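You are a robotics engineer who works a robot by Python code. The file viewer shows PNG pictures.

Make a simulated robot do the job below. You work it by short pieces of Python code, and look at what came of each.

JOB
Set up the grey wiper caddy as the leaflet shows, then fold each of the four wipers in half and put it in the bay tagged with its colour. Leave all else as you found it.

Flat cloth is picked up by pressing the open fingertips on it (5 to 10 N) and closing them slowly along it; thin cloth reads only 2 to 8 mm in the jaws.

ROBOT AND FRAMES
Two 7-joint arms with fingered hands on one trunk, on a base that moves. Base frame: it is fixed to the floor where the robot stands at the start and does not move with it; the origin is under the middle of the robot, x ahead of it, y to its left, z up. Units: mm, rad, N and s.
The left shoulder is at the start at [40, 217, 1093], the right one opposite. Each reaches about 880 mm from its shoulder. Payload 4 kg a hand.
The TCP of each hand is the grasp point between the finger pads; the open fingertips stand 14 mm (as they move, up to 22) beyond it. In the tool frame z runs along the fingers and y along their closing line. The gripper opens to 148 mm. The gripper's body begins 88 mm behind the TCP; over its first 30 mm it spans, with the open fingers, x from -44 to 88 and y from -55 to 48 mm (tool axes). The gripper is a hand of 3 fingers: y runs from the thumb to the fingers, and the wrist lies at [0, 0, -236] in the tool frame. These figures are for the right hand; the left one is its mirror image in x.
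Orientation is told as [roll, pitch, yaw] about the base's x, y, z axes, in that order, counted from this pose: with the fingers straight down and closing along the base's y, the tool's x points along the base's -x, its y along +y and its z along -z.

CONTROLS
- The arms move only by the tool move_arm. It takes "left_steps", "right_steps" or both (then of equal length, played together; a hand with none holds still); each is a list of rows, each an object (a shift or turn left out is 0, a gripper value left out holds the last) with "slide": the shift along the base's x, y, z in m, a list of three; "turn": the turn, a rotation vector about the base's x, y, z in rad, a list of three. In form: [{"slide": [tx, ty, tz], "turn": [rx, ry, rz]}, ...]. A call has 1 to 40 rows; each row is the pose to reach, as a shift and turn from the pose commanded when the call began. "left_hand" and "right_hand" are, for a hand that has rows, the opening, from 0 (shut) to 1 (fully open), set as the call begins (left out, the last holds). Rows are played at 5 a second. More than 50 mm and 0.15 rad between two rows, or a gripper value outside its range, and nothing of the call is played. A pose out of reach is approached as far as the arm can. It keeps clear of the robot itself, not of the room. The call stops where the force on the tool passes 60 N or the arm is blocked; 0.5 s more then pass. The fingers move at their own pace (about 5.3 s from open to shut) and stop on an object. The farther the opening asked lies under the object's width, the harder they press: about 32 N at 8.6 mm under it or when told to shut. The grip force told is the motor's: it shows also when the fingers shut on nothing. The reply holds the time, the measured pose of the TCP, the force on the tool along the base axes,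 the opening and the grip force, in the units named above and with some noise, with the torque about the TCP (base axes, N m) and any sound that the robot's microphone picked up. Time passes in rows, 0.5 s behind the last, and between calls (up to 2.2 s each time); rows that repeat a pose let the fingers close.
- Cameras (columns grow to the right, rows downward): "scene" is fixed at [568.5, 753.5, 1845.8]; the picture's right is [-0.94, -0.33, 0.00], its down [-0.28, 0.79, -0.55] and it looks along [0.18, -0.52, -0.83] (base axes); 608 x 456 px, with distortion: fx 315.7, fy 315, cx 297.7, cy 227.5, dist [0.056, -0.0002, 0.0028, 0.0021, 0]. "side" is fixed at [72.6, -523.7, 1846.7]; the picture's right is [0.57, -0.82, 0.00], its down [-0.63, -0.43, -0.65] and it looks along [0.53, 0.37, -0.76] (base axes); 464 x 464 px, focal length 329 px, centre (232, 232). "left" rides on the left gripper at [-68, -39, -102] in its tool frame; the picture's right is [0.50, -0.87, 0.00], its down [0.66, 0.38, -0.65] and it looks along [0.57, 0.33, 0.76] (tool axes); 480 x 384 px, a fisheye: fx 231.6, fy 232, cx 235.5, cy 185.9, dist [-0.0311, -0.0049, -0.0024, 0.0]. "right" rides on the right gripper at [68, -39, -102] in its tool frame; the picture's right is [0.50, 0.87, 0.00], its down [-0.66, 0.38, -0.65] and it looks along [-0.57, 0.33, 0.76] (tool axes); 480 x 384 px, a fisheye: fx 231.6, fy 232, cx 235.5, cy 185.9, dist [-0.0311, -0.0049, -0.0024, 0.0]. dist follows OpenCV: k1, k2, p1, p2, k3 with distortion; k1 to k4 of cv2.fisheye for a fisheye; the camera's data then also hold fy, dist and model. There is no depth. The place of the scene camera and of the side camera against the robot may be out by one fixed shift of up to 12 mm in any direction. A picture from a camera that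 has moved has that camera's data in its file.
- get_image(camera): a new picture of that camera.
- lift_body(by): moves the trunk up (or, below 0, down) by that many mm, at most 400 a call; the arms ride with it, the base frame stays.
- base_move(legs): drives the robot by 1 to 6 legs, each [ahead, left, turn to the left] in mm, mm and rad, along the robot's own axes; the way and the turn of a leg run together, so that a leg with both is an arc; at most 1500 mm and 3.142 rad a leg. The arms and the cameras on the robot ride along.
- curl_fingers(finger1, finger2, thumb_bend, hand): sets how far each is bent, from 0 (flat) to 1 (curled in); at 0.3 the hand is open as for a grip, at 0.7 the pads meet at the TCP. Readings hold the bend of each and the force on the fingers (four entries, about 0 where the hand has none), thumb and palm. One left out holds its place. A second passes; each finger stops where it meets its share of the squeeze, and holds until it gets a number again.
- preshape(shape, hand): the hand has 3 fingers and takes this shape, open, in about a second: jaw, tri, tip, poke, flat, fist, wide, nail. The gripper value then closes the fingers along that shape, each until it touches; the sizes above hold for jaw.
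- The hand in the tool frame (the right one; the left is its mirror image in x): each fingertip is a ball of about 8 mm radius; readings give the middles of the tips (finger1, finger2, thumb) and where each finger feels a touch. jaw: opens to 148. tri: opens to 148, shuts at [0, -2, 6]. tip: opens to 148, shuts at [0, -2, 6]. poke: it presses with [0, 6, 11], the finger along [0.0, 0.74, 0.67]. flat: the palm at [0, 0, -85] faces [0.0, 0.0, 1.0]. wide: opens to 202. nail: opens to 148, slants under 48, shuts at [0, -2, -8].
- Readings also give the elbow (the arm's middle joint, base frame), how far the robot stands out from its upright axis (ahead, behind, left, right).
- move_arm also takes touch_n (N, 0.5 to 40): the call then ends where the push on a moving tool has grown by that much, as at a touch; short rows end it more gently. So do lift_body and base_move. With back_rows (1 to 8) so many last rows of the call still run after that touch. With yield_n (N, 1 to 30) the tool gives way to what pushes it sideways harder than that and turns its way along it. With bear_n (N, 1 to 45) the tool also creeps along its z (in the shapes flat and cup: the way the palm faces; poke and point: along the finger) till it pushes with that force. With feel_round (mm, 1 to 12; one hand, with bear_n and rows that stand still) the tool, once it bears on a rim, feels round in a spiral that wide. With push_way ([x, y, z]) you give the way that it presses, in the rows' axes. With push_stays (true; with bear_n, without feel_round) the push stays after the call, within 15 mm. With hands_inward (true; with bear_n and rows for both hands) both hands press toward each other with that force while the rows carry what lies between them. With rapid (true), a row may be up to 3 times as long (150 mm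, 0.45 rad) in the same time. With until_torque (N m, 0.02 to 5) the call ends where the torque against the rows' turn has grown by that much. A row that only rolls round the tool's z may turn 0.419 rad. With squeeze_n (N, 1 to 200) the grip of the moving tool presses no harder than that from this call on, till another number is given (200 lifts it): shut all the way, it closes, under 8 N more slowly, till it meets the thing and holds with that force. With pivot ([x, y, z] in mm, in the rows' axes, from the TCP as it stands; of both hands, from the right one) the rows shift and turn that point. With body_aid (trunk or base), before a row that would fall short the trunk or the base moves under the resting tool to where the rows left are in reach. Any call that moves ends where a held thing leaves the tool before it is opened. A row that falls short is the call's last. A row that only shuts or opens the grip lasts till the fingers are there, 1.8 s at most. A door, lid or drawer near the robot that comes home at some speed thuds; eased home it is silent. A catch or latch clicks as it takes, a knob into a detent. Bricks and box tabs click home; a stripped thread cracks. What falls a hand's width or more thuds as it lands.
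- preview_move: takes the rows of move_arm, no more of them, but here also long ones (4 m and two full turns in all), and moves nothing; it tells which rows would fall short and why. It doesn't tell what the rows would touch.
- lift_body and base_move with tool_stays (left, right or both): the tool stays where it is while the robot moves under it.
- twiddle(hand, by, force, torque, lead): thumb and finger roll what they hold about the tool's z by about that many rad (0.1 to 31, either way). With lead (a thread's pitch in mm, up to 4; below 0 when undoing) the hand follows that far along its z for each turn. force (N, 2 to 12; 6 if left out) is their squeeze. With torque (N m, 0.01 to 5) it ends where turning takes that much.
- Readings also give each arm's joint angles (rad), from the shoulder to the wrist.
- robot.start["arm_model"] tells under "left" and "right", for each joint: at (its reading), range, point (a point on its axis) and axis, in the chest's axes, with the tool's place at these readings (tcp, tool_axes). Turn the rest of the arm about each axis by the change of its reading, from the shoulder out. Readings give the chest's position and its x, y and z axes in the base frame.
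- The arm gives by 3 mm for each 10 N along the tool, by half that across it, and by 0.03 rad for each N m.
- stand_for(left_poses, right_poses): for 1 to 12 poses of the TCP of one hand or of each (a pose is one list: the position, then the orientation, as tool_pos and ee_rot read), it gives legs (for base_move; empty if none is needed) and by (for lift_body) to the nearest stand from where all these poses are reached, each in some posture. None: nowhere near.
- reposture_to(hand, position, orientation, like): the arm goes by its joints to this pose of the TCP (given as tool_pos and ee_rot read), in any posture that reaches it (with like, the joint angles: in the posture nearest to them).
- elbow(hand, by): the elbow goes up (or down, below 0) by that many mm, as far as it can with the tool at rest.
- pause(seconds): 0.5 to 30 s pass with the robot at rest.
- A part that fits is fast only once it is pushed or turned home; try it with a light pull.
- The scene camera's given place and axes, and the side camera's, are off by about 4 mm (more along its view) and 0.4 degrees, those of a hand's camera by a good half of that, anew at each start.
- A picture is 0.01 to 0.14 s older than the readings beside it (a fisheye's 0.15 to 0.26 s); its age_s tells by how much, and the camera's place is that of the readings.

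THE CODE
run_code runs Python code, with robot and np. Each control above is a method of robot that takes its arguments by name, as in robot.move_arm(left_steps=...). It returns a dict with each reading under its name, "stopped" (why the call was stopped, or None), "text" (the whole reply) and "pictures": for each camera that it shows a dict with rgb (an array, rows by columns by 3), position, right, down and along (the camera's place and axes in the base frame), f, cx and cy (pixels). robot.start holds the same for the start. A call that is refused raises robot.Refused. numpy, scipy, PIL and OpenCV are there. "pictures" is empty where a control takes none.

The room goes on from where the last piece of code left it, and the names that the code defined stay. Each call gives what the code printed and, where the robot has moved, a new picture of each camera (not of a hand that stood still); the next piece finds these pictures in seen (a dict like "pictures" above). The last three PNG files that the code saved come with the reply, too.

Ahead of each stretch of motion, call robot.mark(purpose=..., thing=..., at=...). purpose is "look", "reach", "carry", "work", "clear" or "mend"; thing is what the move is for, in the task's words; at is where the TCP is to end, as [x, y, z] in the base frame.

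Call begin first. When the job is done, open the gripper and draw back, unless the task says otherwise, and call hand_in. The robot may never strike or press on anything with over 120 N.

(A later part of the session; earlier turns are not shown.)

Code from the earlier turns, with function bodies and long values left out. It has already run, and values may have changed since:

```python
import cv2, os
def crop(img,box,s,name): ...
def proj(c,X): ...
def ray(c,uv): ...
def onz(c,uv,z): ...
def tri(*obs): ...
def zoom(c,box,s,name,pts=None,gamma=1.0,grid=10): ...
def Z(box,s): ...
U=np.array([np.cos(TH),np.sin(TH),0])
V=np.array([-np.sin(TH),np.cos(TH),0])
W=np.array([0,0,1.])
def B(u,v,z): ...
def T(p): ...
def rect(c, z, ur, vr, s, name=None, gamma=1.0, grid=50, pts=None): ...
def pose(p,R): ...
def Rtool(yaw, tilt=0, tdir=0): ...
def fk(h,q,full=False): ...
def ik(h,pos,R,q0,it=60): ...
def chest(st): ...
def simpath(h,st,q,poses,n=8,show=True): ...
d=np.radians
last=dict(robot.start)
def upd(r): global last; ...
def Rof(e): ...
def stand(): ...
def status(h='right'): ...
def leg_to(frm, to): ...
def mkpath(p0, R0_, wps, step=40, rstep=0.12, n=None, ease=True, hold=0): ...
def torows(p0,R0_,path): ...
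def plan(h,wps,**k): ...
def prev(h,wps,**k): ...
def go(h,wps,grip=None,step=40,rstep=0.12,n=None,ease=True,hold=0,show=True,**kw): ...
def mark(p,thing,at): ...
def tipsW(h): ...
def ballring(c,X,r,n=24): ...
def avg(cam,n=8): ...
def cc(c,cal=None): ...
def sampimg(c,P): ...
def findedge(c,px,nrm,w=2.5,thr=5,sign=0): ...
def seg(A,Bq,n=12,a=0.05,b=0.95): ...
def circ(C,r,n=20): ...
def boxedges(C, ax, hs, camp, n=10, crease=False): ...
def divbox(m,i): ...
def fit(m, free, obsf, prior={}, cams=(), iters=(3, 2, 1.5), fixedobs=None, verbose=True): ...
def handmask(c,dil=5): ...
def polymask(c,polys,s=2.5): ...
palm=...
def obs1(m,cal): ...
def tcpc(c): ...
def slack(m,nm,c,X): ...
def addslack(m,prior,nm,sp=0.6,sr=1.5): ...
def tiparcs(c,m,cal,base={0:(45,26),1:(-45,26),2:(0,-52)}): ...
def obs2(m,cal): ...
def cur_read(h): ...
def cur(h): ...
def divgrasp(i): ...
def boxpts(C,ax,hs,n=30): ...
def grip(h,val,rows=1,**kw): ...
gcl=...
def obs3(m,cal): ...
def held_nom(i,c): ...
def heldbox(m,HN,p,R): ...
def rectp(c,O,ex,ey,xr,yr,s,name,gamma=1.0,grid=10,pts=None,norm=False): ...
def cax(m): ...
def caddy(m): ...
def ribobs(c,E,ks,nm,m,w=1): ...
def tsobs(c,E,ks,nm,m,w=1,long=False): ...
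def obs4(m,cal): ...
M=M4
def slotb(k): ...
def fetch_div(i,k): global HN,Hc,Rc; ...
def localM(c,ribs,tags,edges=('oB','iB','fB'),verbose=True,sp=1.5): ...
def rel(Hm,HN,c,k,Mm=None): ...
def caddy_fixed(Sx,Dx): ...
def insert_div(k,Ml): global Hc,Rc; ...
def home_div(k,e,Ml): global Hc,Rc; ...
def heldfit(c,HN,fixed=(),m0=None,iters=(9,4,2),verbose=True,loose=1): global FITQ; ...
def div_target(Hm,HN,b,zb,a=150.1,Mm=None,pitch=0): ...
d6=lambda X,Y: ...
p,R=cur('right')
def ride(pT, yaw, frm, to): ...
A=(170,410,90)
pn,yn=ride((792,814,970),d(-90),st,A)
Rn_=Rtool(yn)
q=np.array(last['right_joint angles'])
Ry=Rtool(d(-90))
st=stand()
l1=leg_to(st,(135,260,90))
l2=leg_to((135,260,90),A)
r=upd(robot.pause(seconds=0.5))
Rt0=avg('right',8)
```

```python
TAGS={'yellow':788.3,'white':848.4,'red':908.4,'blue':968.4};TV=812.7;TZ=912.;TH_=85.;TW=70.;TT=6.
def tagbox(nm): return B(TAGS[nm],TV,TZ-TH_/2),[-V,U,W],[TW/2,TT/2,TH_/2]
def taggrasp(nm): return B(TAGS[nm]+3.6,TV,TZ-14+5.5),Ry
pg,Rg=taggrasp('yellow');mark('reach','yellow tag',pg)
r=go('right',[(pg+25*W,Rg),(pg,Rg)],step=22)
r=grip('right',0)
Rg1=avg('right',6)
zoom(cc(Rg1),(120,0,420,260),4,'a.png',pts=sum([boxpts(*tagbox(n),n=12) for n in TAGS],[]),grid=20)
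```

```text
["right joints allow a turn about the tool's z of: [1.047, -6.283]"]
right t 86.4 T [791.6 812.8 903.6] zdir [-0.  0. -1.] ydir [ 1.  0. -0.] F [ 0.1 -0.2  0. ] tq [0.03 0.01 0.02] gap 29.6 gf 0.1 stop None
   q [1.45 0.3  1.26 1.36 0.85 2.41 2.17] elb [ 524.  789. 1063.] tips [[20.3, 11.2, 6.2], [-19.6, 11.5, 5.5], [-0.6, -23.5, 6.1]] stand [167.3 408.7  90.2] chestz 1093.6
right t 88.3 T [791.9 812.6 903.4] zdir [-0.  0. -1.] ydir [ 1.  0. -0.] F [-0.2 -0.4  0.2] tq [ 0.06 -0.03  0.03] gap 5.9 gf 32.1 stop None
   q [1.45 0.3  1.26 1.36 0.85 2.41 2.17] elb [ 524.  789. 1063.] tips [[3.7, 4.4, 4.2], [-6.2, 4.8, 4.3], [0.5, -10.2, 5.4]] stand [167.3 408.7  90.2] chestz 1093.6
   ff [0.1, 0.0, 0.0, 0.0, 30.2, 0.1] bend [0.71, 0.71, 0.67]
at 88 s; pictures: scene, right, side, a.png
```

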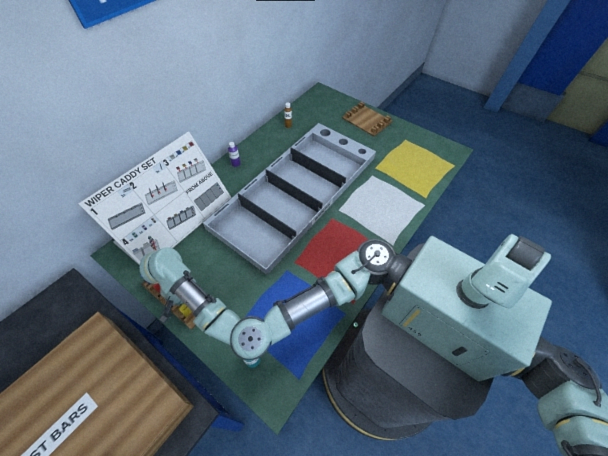

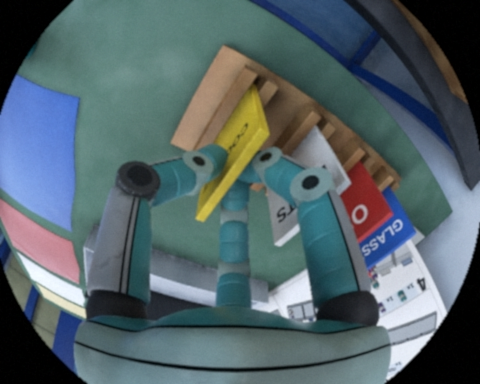

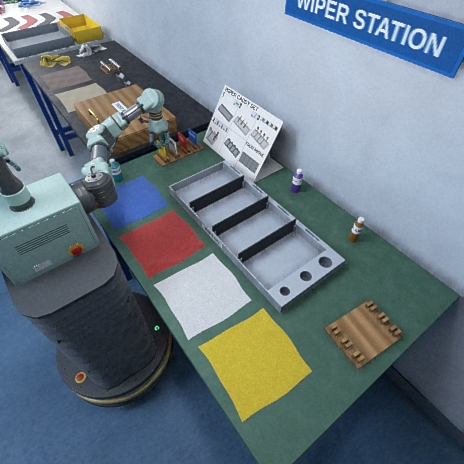

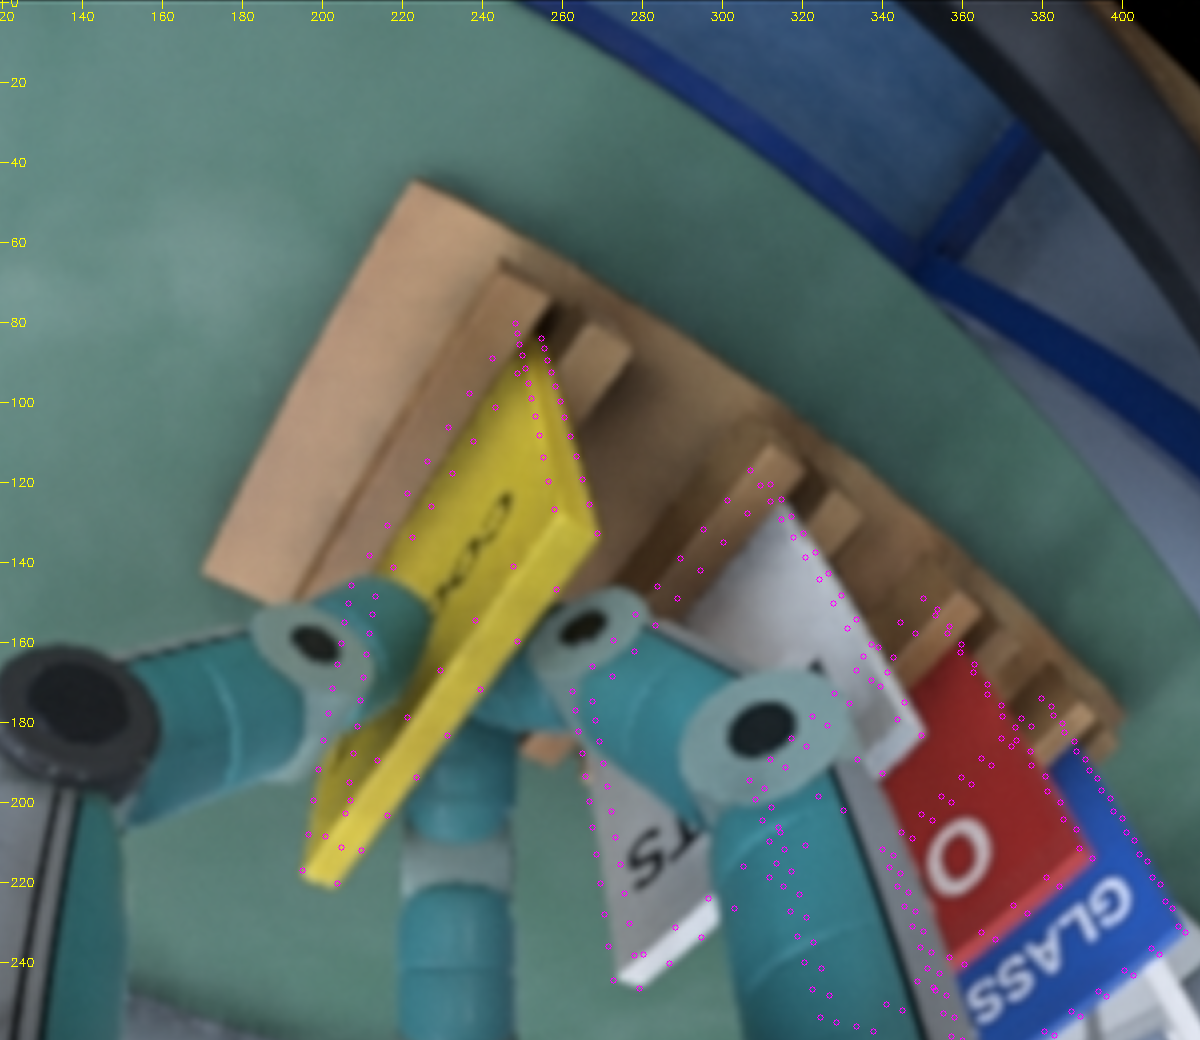

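```python
M['ta_']=M['Lu']-M['tb']/2
def tagb(k): return M['s3']+(3.5-k)*M['pit']
def tag_nom(nm,c):
    C,ax,hs=tagbox(nm);p,R=tcpc(c);return {'C':R.T@(C-p),'ax':[R.T@a for a in ax],'hs':hs}
def tag_target(Hm,HN,k,zb,Mm=None,da=0,db=0):
    Mm=Mm or M;O,eu,ev=cax(Mm);E,F=caddy(Mm)
    C,ax,hs=heldbox(Hm,HN,np.zeros(3),np.eye(3))
    R=np.array([-ev,eu,W]).T@np.array(ax);u_,_,v_=np.linalg.svd(R);R=u_@v_
    return F(Mm['ta_']+da,tagb(k)+db,zb+hs[2])-R@C,R
H0={k:0. for k in('ra','rb','rc','ta','tb_','tc')}
HN=tag_nom('yellow',Rg1)
pt,Rt=tag_target(H0,HN,2,12);print(T(pt))
p,R=cur('right');tp=T(p)
wp=[(p+35*W,R),(B(tp[0]+5,tp[1]-70,975),R),(B(950,440,982),Rt),(pt,Rt)]
r=prev('right',wp+[(pt-50*W,Rt)],step=42)
```

```text
[993.92 322.15 953.14]
19 every row is in reach
right fingertips at the last pose, as now bent (base frame): [[1049.0, -7.0, 898.0], [1046.0, -17.0, 899.0], [1033.0, -6.0, 898.0]]
at 88 s; pictures: scene, side
```

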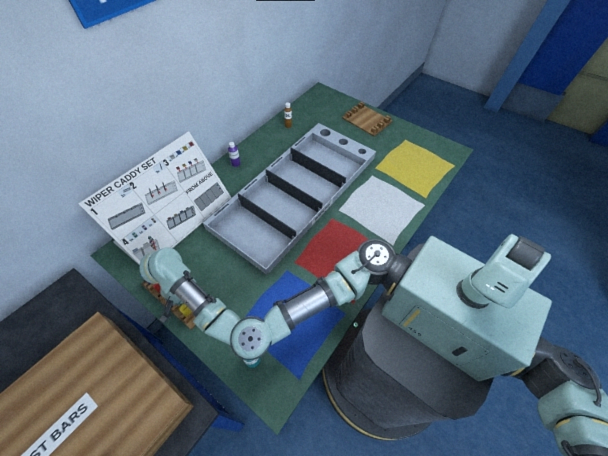

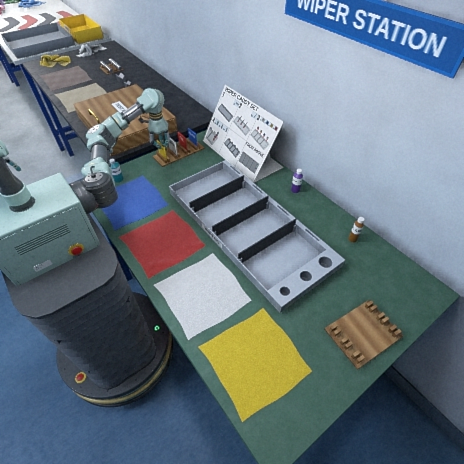

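```python
wp=[(p+35*W,R),(B(tp[0]+5,tp[1]-70,975),R),(B(950,470,982),Rt),(B(992,362,980),Rt),(pt,Rt)]
mark('carry','yellow tag',pt-45*W)
r=go('right',wp,step=42,hold=3)
Rc=avg('right',8);polymask(Rc,gcl)
zoom(cc(Rc),(0,0,480,384),2.5,'a.png',grid=40)
zoom(cc(Rc),(160,50,320,240),6,'b.png',pts=boxpts(*heldbox(H0,HN,*tcpc(Rc)),n=12),grid=20)
O,eu,ev=cax(M)
_=rectp(cc(Rc),O,ev,eu,(tagb(2)+130,tagb(2)-130),(340,270),5,'c.png',grid=10)
print(tagb(2),M['ta_'])
```

```text
["right joints allow a turn about the tool's z of: [1.222, -4.887]"]
right t 92.4 T [993.7 321.8 953.2] zdir [ 0. -0. -1.] ydir [ 1. -0.  0.] F [-0.3  0.7  0.3] tq [-0.11 -0.05  0.01] gap 5.9 gf 31.8 stop None
   q [2.23 1.48 0.57 0.7  0.95 2.31 1.69] elb [ 752.  448. 1126.] tips [[3.7, 4.4, 4.2], [-5.0, 3.8, 4.3], [0.5, -10.2, 5.4]] stand [167.2 408.7  90.2] chestz 1095.4
486.20697818439953 303.8229547830146
at 92 s; pictures: scene, right, side, a.png, b.png, c.png
```

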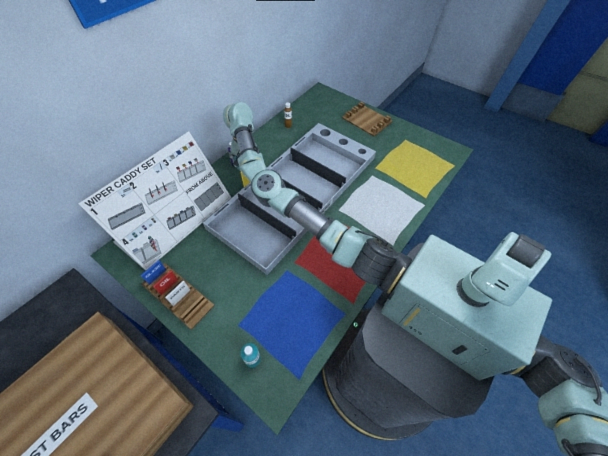

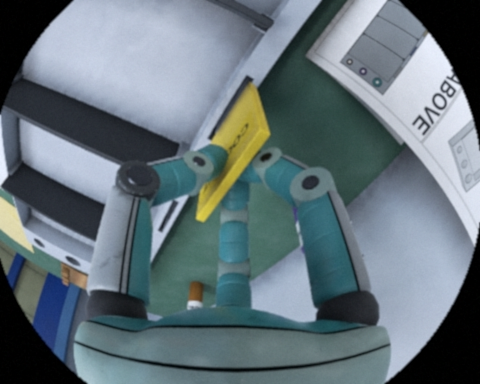

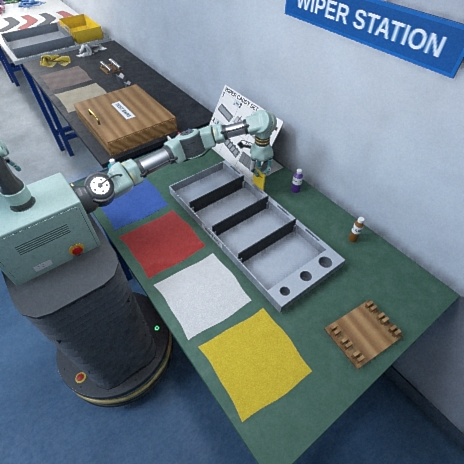

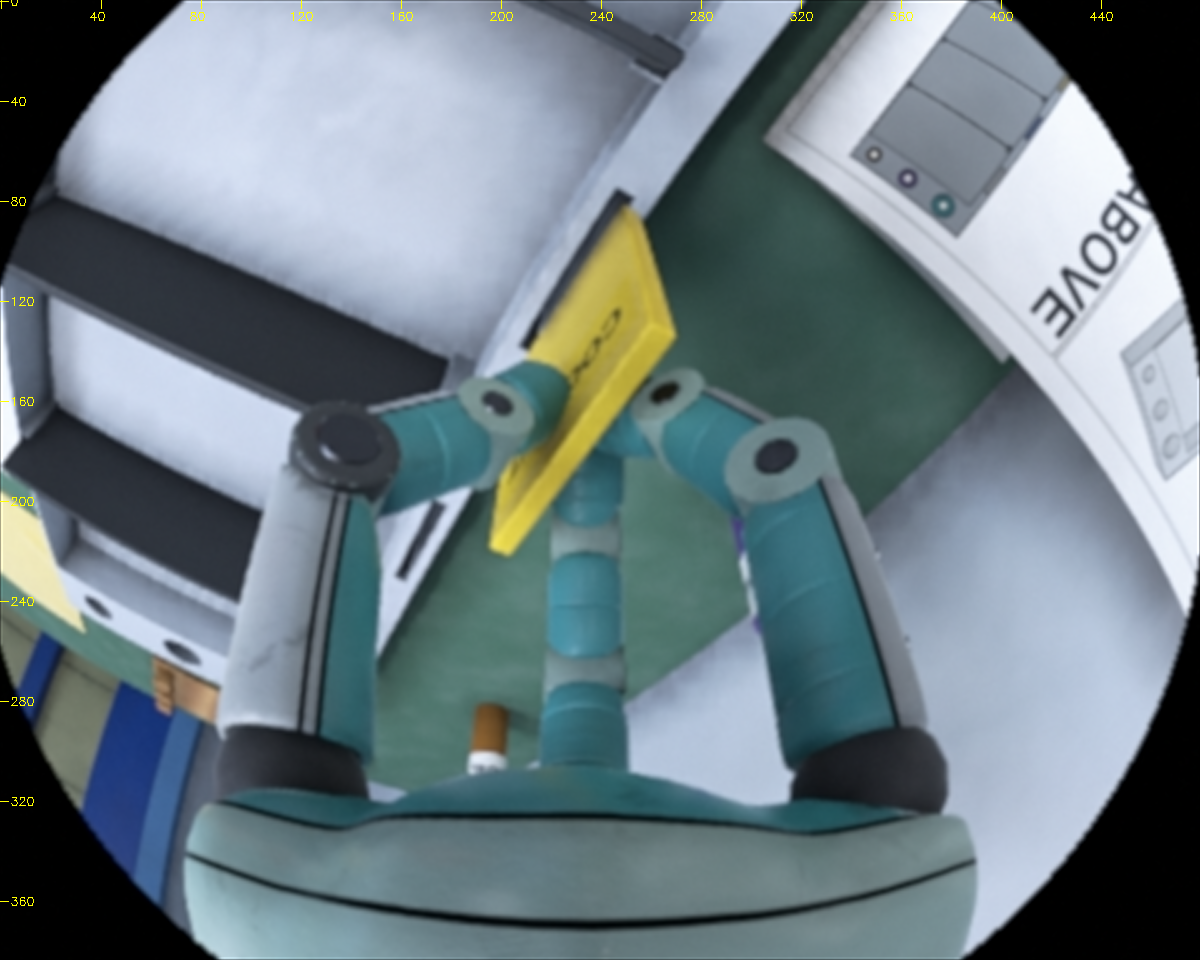

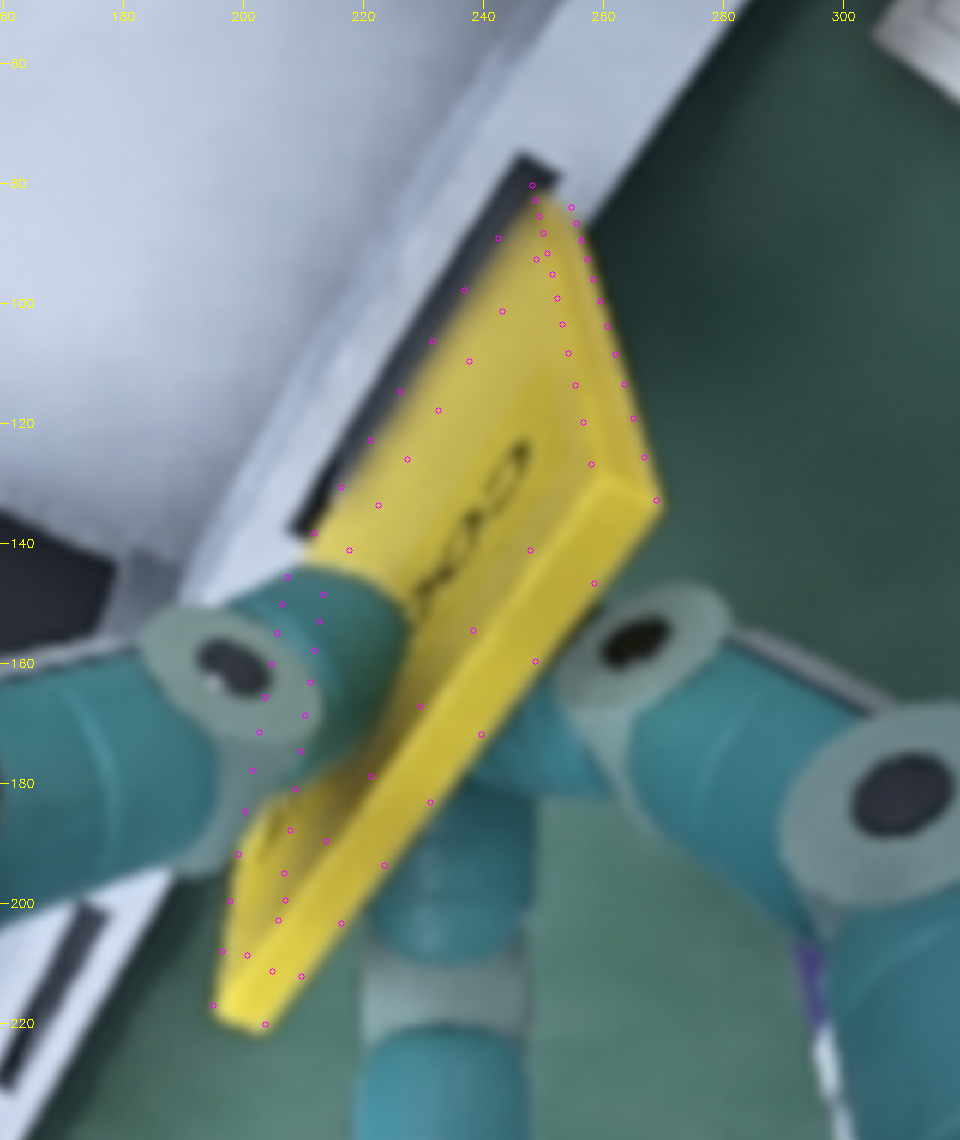

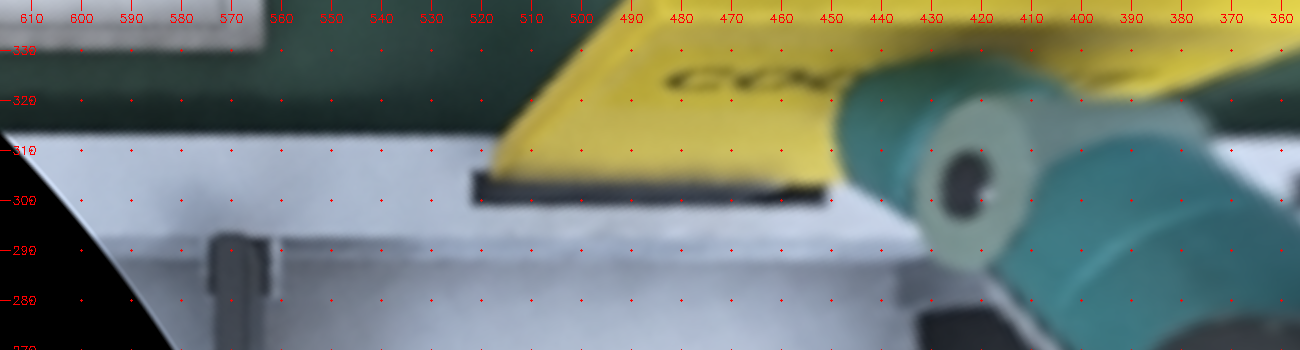

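```python
def tagfit(c,HN,m0=None,iters=(3,2),verbose=True,free_dims=False):
    p,R=tcpc(c);m=dict(m0 or H0);m.setdefault('H',HN['hs'][2]*2);m.setdefault('Wd',HN['hs'][0]*2);m.setdefault('Tk',HN['hs'][1]*2)
    def box(m):
        C,ax,hs=heldbox(m,HN,p,R);return C-ax[2]*(m['H']/2-hs[2]),ax,[m['Wd']/2,m['Tk']/2,m['H']/2]
    def ob(m,cal):
        C,ax,hs=box(m);o=[]
        for k,e in boxedges(C,ax,hs,c['position'],n=14,crease=True).items():
            if k[0]==1:
                if k[2]==-1: continue
                e=(e[0][4:10:2],e[1][4:10:2])
            w=0.5 if k in((0,-1,1),(2,-1,-1),(1,-1,1)) else 0.3 if k==(0,-1,-1) else 1
            o.append((c,k,*e,{'thr':2.0,'ws':0.7 if w==0.5 else 1,'w':w}))
        return o
    pr={'ra':(0,40),'rb':(0,40),'rc':(0,40),'ta':(0,0.8),'tb_':(0,0.8),'tc':(0,0.6)}
    if free_dims: pr.update({'H':(85,2),'Wd':(70,1),'Tk':(6,0.5)})
    mm,_,dd,meas=fit(m,list(pr),ob,prior=pr,iters=iters,verbose=verbose)
    if verbose: print({k[2]:(len(r),round(float(np.median(r)),2)) for k,r in dd.items() if len(r)})
    return mm
gtag=[palm,[(215,740),(280,465),(295,410),(375,405),(460,380),(530,360),(565,385),(555,430),(490,485),(380,515),(372,790)],[(790,780),(760,510),(690,450),(720,410),(740,380),(830,410),(865,490),(935,720),(950,760)]]
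def polymask(c,polys,s=2.5,dil=9):
    Mk=np.zeros(c['rgb'].shape[:2],np.uint8)
    for p in polys: cv2.fillPoly(Mk,[(np.array(p)/s).astype(np.int32)],1)
    c['mask']=cv2.dilate(Mk,np.ones((dil,dil)))>0
polymask(Rc,gtag,dil=5)
Ht=tagfit(Rc,HN,free_dims=True)
def slotfit(c,k,verbose=True):
    m=dict(M);m['tw']=3.4;m['tl']=35.4;m['ta_']=302.5
    def ob(m,cal):
        E,F=caddy(m);t=tagb(k)
        o=[(c,'f',*seg(F(m['ta_']-m['tw'],t-m['tl']),F(m['ta_']-m['tw'],t+m['tl']),16,.05,.95),{})]
        o.append((c,'n',*seg(F(m['ta_']-m['tw'],t+m['tl']),F(m['ta_']+m['tw'],t+m['tl']),4,.3,.7),{}))
        o.append((c,'fa',*seg(F(m['ta_']-m['tw'],t-m['tl']),F(m['ta_']+m['tw'],t-m['tl']),2,.22,.3),{'w':0.5}))
        o.append((c,'oB',*seg(F(m['Lu'],t+42),F(m['Lu'],t+120),10),{}))
        return o
    pr={'u0':(M['u0'],2),'v0':(M['v0'],2),'psi':(M['psi'],3),'ta_':(302.5,2),'tl':(35.4,0.4)}
    mm,_,dd,meas=fit(m,list(pr),ob,prior=pr,iters=(3,2),verbose=verbose)
    if verbose: print({k[2]:(len(r),round(float(np.median(r)),2)) for k,r in dd.items() if len(r)})
    return mm
Ms=slotfit(Rc,2)
def tagrel(Hm,HN,c,k,Ms):
    C,ax,hs=heldbox(Hm,HN,*tcpc(c));O,eu,ev=cax(Ms);out=[]
    for s in(-1,1):
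        X=C+s*hs[0]*ax[0]-hs[2]*ax[2]-O;out.append([X@eu-Ms['ta_'],X@ev-tagb(k)+s*hs[0],X[2]])
    print('left,right bottom corners (du,dv,dz)',np.array(out).round(2).tolist(),'lean u,v',round(float(ax[2]@eu),3),round(float(ax[2]@ev),3));return np.array(out)
tagrel(Ht,HN,Rc,2,Ms)
zoom(cc(Rc),(225,65,275,115),20,'a.png');zoom(cc(Rc),(195,110,245,160),20,'b.png')
Sx=avg('scene',12);Dx=avg('side',12);zoom(Dx,(240,155,280,205),20,'c.png')
```

```text
{'ra': '-1.0±5.4', 'rb': '-3.1±6.0', 'rc': '-6.4±3.7', 'ta': '0.4±0.4', 'tb_': '0.4±0.2', 'tc': '0.6±0.5', 'H': '85.7±1.9', 'Wd': '71.0±0.5', 'Tk': '5.8±0.1'}
{(0, -1, -1): (14, -0.01), (0, -1, 1): (14, -0.04), (0, 1, 1): (14, 0.0), (1, -1, 1): (2, 0.44), (1, 1, 1): (3, -0.03), (2, -1, -1): (13, 0.52), (2, -1, 1): (14, -0.03), (2, 1, -1): (3, 0.05)}
{'u0': '682.7±1.0', 'v0': '-162.3±0.6', 'psi': '-4.8±1.8', 'ta_': '303.9±0.2', 'tl': '35.4±0.2'}
{'f': (16, 0.0), 'n': (4, -0.0), 'fa': (2, 0.05), 'oB': (10, 0.02)}
left,right bottom corners (du,dv,dz) [[2.23, -1.35, 12.4], [1.6, -1.35, 12.77]] lean u,v -0.003 0.005
at 92 s; pictures: a.png, b.png, c.png
```

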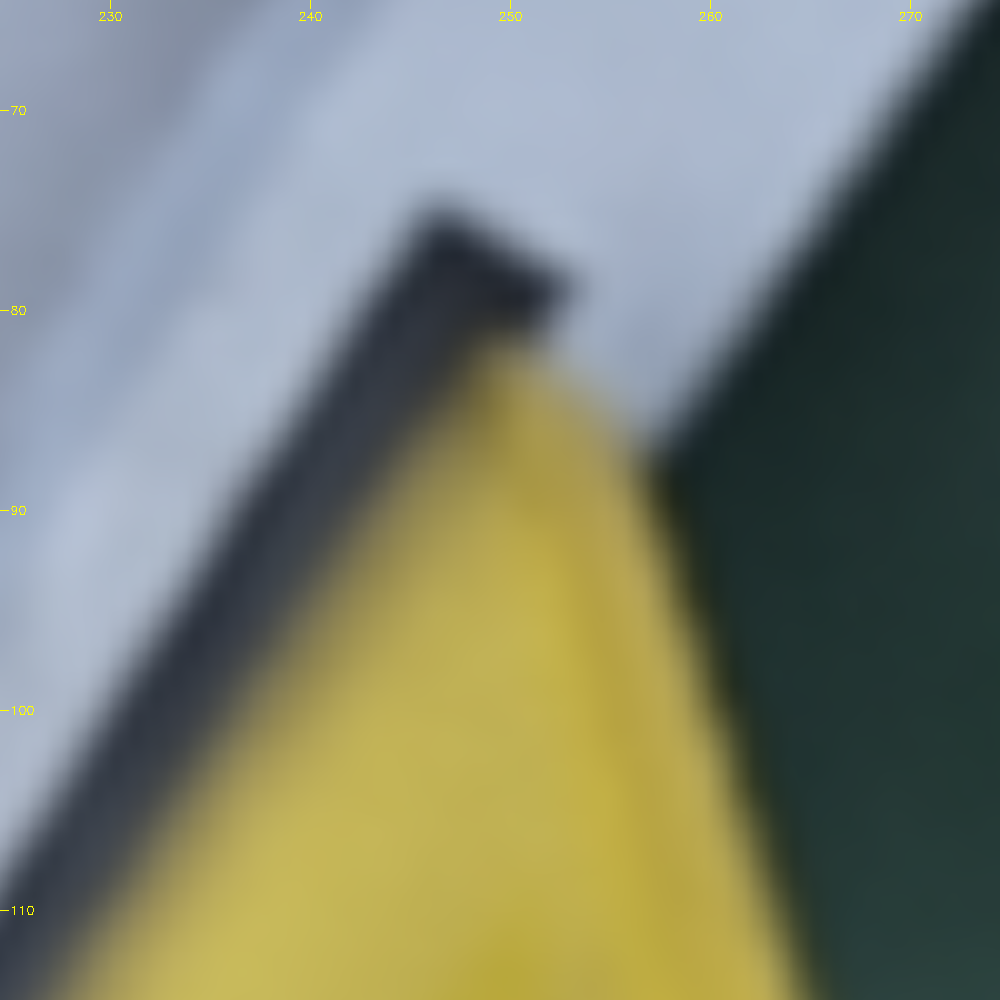

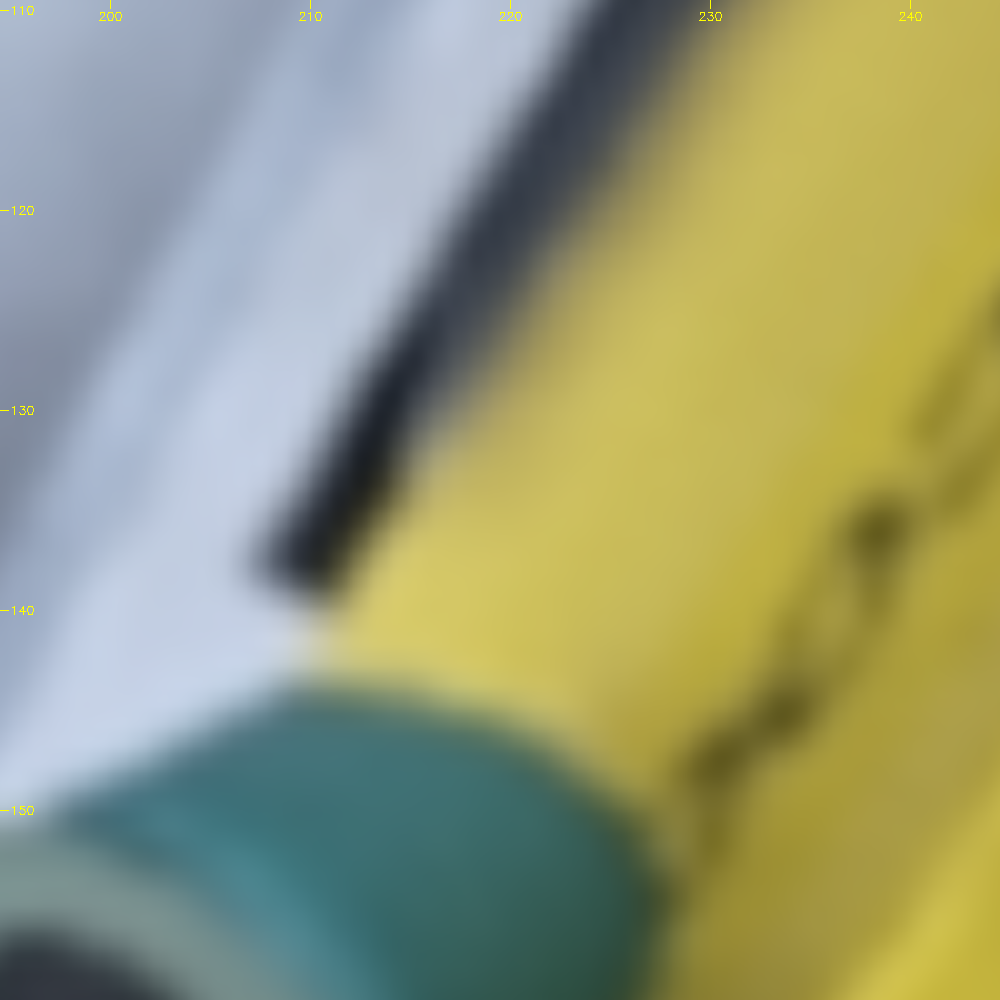

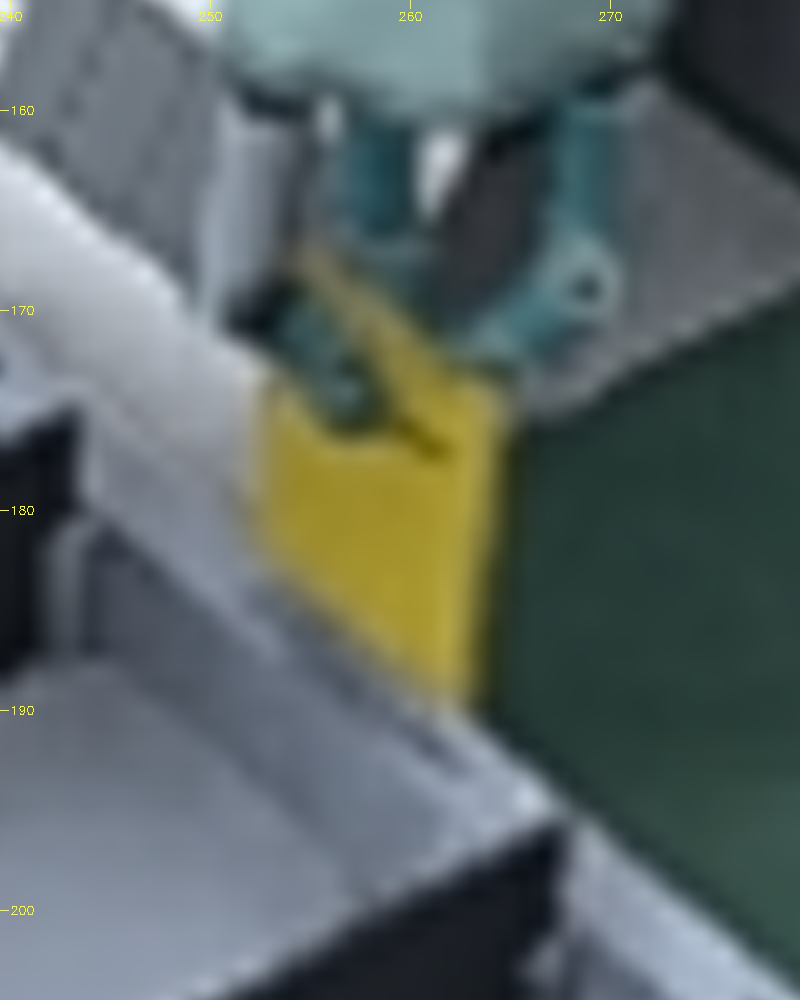

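```python
def tag_measure(k,verbose=False,n=8):
    global Rc,Ht,Ms
    Rc=avg('right',n);polymask(Rc,gtag,dil=5)
    g={a:Ht[a] for a in H0}
    Ht=tagfit(Rc,HN,m0=g,free_dims=True,verbose=verbose,iters=(4,2.5,2));Ms=slotfit(Rc,k,verbose=verbose)
    print({a:round(float(b),1) for a,b in Ht.items()},{a:round(float(Ms[a]),1) for a in('u0','v0','psi','ta_','tl')})
    return tagrel(Ht,HN,Rc,k,Ms)
pt,Rt=tag_target(Ht,HN,2,3.0,Ms)
r=go('right',[(pt,Rt)],step=5,ease=False,hold=2)
e=tag_measure(2,True)
zoom(cc(Rc),(195,65,285,155),11,'a.png',pts=boxpts(*heldbox(Ht,HN,*tcpc(Rc)),n=8))
```

```text
["right joints allow a turn about the tool's z of: [1.222, -4.887]"]
right t 93.3 T [992.4 322.9 943.8] zdir [-0.    0.01 -1.  ] ydir [ 1.    0.01 -0.  ] F [-0.3 -0.1 -0.3] tq [ 0.02 -0.06  0.01] gap 5.9 gf 31.6 stop None
   q [2.23 1.46 0.67 0.72 0.92 2.24 1.71] elb [ 753.  453. 1128.] tips [[3.7, 4.4, 4.2], [-5.0, 3.8, 4.3], [0.5, -10.2, 5.4]] stand [167.3 408.7  90.2] chestz 1095.4
{'ra': '-15.3±5.7', 'rb': '3.9±6.1', 'rc': '-3.6±3.9', 'ta': '0.2±0.4', 'tb_': '0.3±0.2', 'tc': '0.7±0.5', 'H': '86.6±1.9', 'Wd': '71.4±0.5', 'Tk': '5.8±0.1'}
{(0, -1, -1): (14, -0.6), (0, -1, 1): (14, -0.2), (0, 1, 1): (14, 0.06), (1, -1, 1): (2, -0.05), (1, 1, 1): (3, -0.16), (2, -1, -1): (11, 0.83), (2, -1, 1): (14, -0.08), (2, 1, -1): (2, 0.14)}
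{'u0': '682.6±1.0', 'v0': '-161.5±0.7', 'psi': '-4.3±1.8', 'ta_': '303.4±0.2', 'tl': '35.4±0.4'}
{'f': (13, 0.03), 'n': (4, 0.03), 'oB': (10, 0.01)}
{'ra': -15.3, 'rb': 3.9, 'rc': -3.6, 'ta': 0.2, 'tb_': 0.3, 'tc': 0.7, 'H': 86.6, 'Wd': 71.4, 'Tk': 5.8} {'u0': 682.6, 'v0': -161.5, 'psi': -4.3, 'ta_': 303.4, 'tl': 35.4}
left,right bottom corners (du,dv,dz) [[-0.36, -0.05, 3.63], [-0.22, -0.05, 3.1]] lean u,v 0.018 -0.008
at 93 s; pictures: scene, right, side, a.png
```

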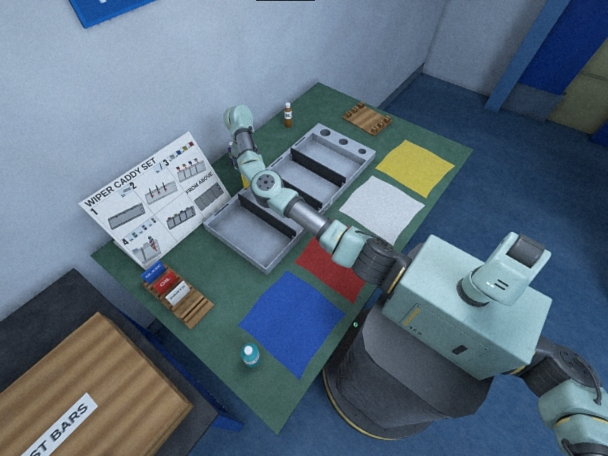

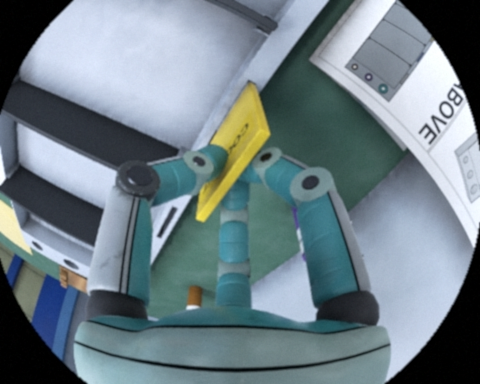

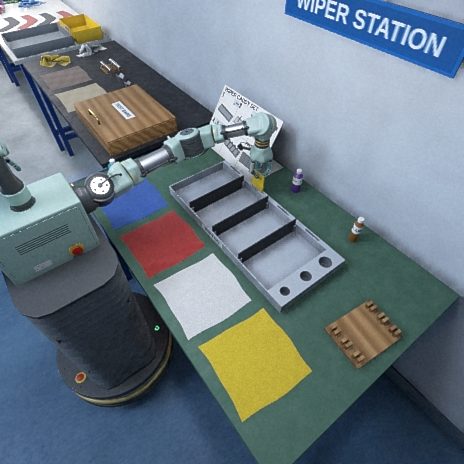

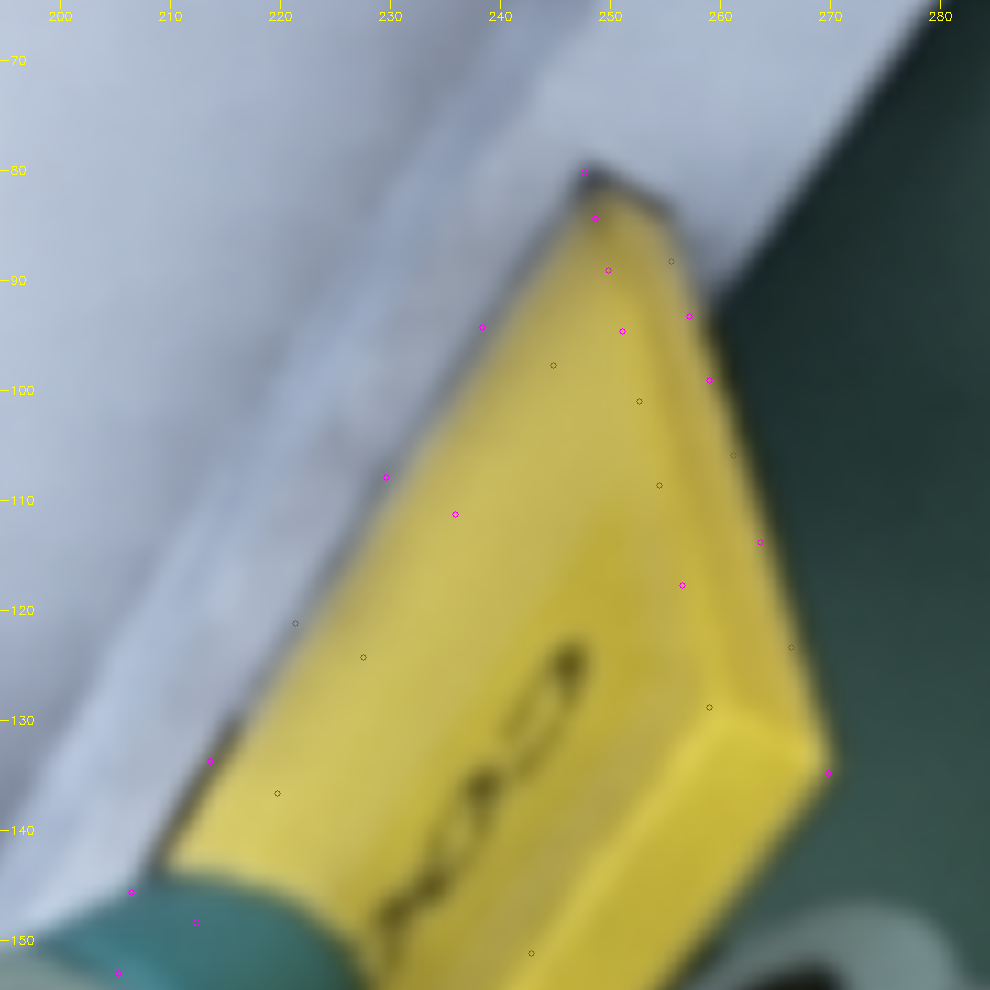

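```python
p,R=cur('right')
mark('carry','yellow tag',p-35*W)
r=go('right',[(p-13*W,R)],step=1.9,ease=False,touch_n=3.5,hold=1)
Rc=avg('right',6)
zoom(cc(Rc),(195,65,285,155),11,'a.png',pts=boxpts(*heldbox(Ht,HN,*tcpc(Rc)),n=8))
print(T(cur('right')[0]-p))
```

```text
["right joints allow a turn about the tool's z of: [1.222, -5.061]"]
right t 95.2 T [992.3 322.6 931.1] zdir [-0.01  0.01 -1.  ] ydir [ 1.    0.01 -0.01] F [-0.   0.1  0.5] tq [ 0.   -0.07  0.01] gap 5.9 gf 32.4 stop None
   q [2.22 1.45 0.77 0.74 0.89 2.15 1.75] elb [ 752.  457. 1128.] tips [[3.7, 4.4, 4.2], [-5.0, 3.8, 4.3], [0.5, -10.2, 5.4]] stand [167.3 408.7  90.2] chestz 1095.4
[ -0.06  -0.32 -12.7 ]
at 95 s; pictures: scene, right, side, a.png
```

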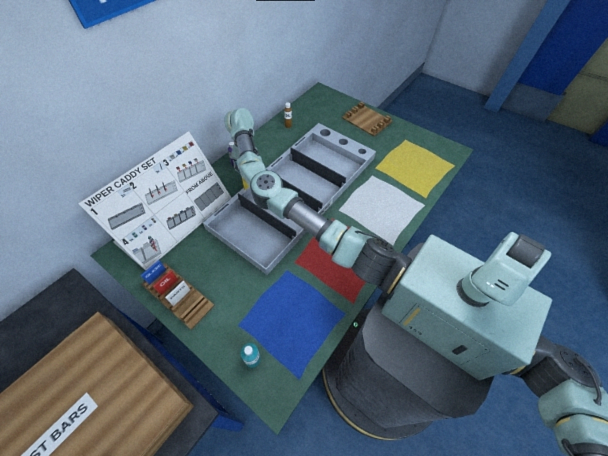

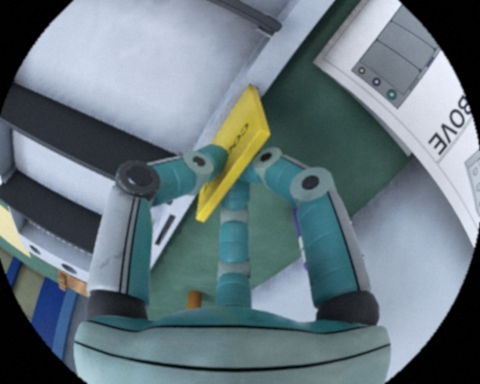

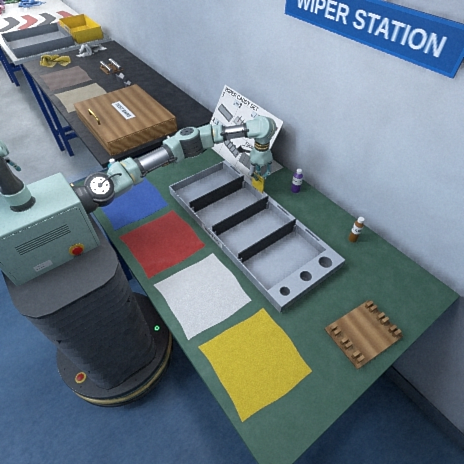

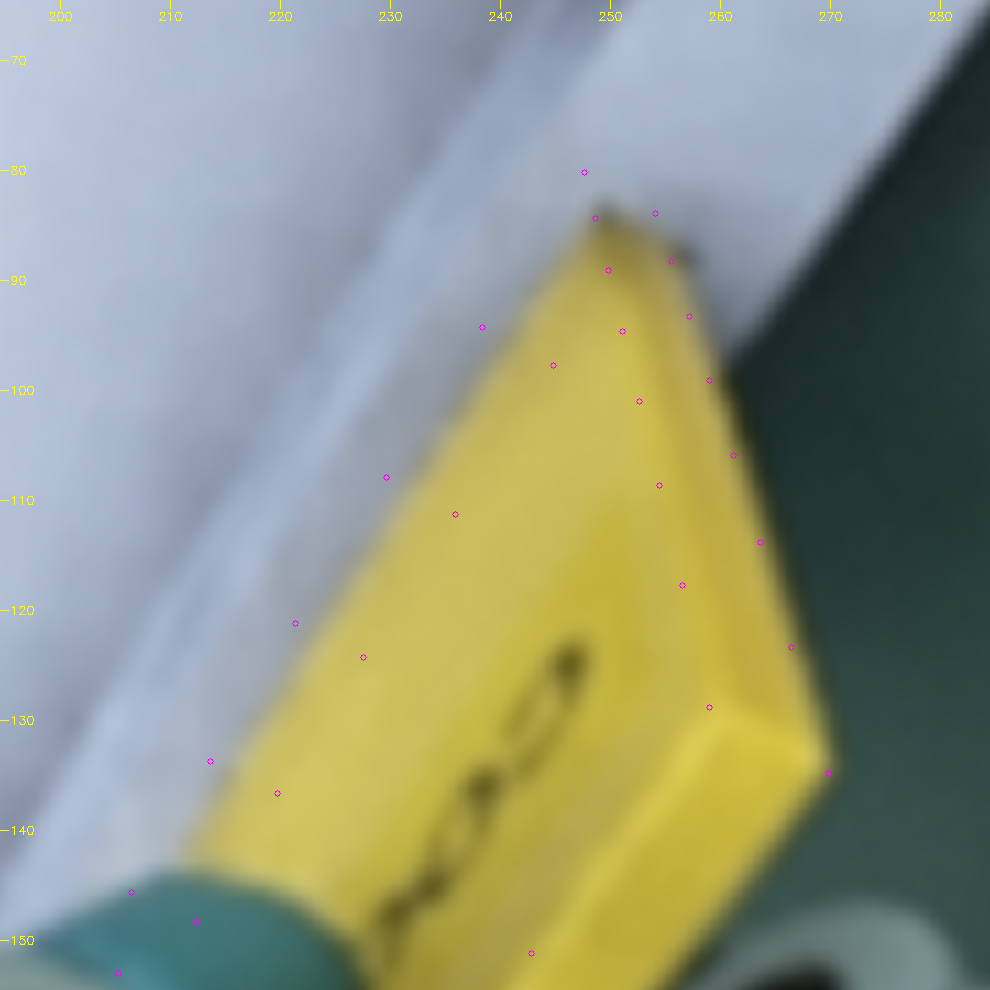

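```python
p,R=cur('right')
mark('work','yellow tag',p-25*W)
r=go('right',[(p-40*W+0.2*U,R)],step=4,ease=False,touch_n=12)
print(T(cur('right')[0]))
Rc=avg('right',6)
zoom(cc(Rc),(170,65,320,235),6,'a.png',pts=boxpts(*heldbox(Ht,HN,*tcpc(Rc)),n=8))
```

```text
["right joints allow a turn about the tool's z of: [1.047, -5.061]"]
right t 97.8 T [992.  322.7 896.7] zdir [-0.  0. -1.] ydir [ 1.    0.01 -0.  ] F [ 1.  -1.9 11.2] tq [-0.03 -0.07  0.03] gap 6.3 gf 32.1 stop None
   q [2.21 1.43 1.   0.77 0.84 1.94 1.85] elb [ 753.  462. 1126.] tips [[4.0, 5.6, 5.2], [-4.9, 5.6, 3.8], [0.5, -10.2, 5.4]] stand [167.3 408.7  90.2] chestz 1095.6
[991.98 322.73 896.73]
at 98 s; pictures: scene, right, side, a.png
```

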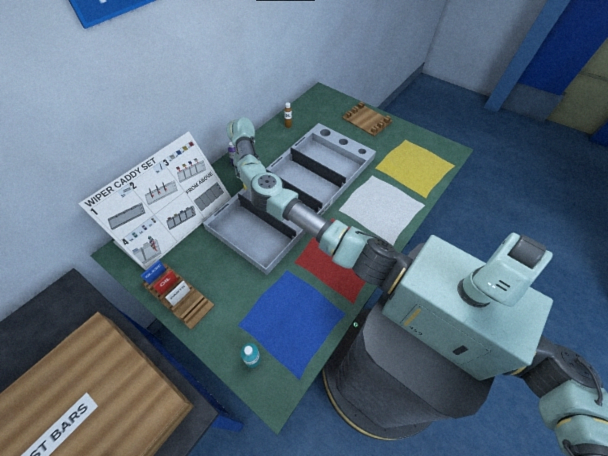

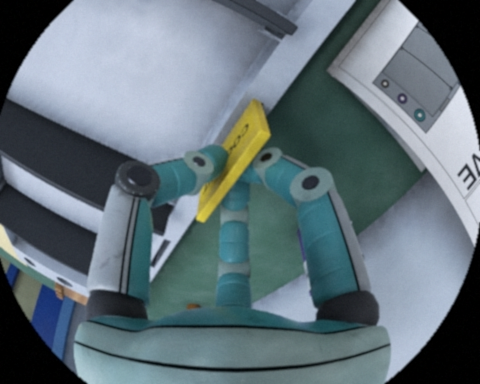

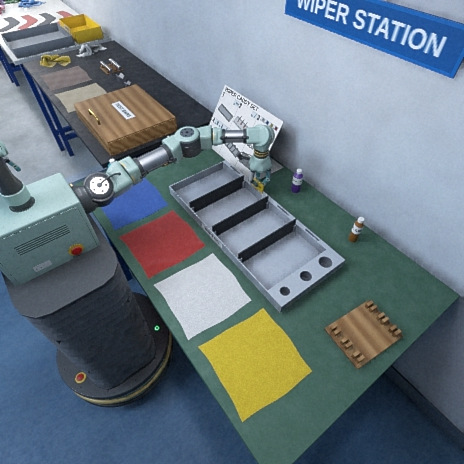

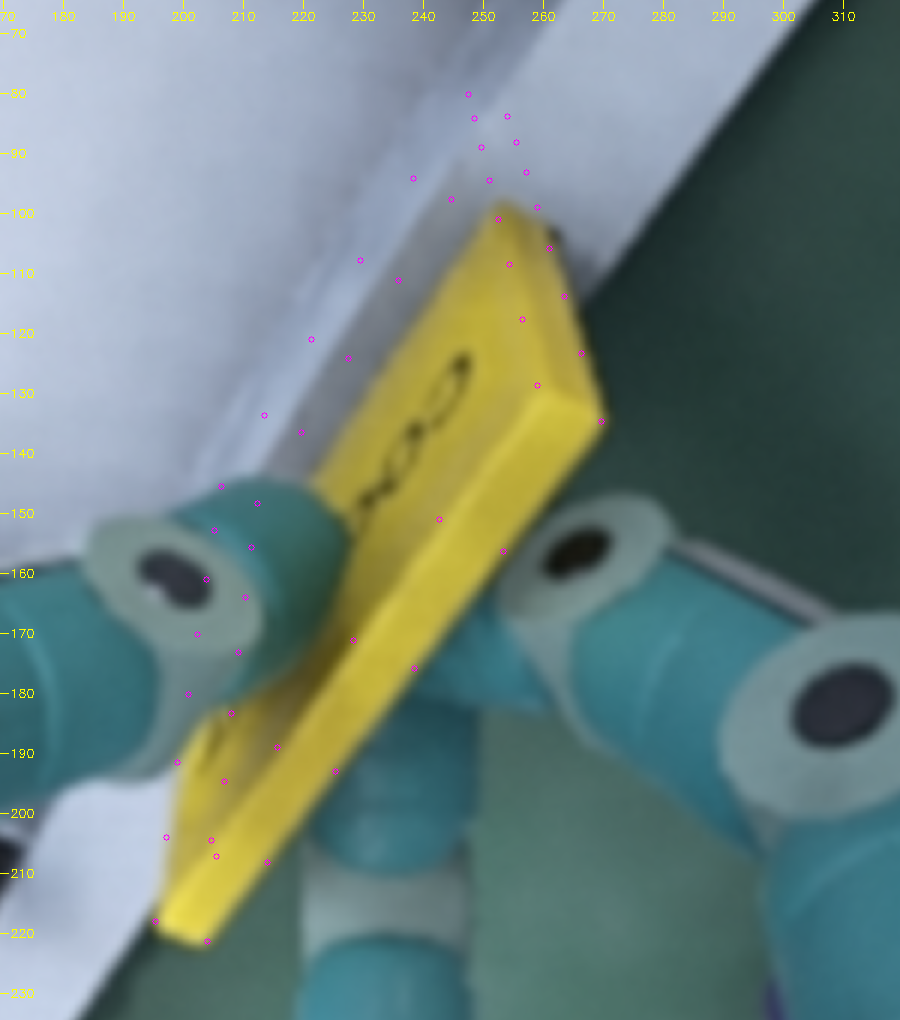

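```python
TH_=82.
def release(h,opening,up=0,thing=''):
    p,R=cur(h);mark('clear',thing,p+45*W)
    r=upd(robot.move_arm(**{h+'_steps':[{'slide':[0,0,up/1000]}]*3,h+'_hand':opening/148}));status(h)
release('right',28,5,'yellow tag')
p,R=cur('right');tp=T(p)
pg,Rg=taggrasp('white');mark('reach','white tag',pg)
r=go('right',[(p+35*W,R),(B(tp[0]-25,tp[1]+70,945),R),(pg+B(5,-70,42),Rg),(pg+32*W,Rg),(pg,Rg)],step=42)
r=grip('right',0)
Rg1=avg('right',6)
zoom(cc(Rg1),(120,0,420,260),4,'a.png',pts=sum([boxpts(*tagbox(n),n=12) for n in ('white','red','blue')],[]),grid=20)
```

```text
right t 98.9 T [992.1 323.1 896.3] zdir [-0.01  0.01 -1.  ] ydir [ 1.    0.01 -0.01] F [-0.9  0.6  0.6] tq [-0.09 -0.16  0.01] gap 28.5 gf 0.1 stop None
   q [2.21 1.43 0.99 0.78 0.84 1.95 1.84] elb [ 752.  463. 1126.] tips [[18.6, 11.2, 6.5], [-18.8, 9.3, 4.6], [-0.5, -21.5, 5.8]] stand [167.3 408.7  90.2] chestz 1095.4
["right joints allow a turn about the tool's z of: [0.873, -6.283]"]
right t 102.7 T [852.1 812.5 903.3] zdir [ 0. -0. -1.] ydir [ 1. -0.  0.] F [-0.1  0.2  1.1] tq [-0.03 -0.02  0.01] gap 28.1 gf 0.0 stop None
   q [1.64 0.46 1.48 1.07 0.87 2.02 2.51] elb [ 574.  764. 1119.] tips [[18.6, 11.2, 6.5], [-18.2, 11.1, 5.3], [-0.5, -21.5, 5.8]] stand [167.3 408.7  90.2] chestz 1094.5
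right t 104.6 T [852.2 812.1 903.1] zdir [ 0. -0. -1.] ydir [ 1. -0.  0.] F [ 0.1 -0.1  0.6] tq [0.04 0.04 0.01] gap 7.8 gf 32.3 stop None
   q [1.64 0.46 1.48 1.07 0.87 2.02 2.51] elb [ 575.  764. 1119.] tips [[4.7, 4.8, 4.1], [-5.0, 4.6, 4.3], [-0.1, -11.3, 5.6]] stand [167.2 408.7  90.2] chestz 1094.5
   ff [0.1, 0.0, 0.1, 0.1, 29.3, 0.0] bend [0.71, 0.71, 0.67]
at 105 s; pictures: scene, right, side, a.png
```

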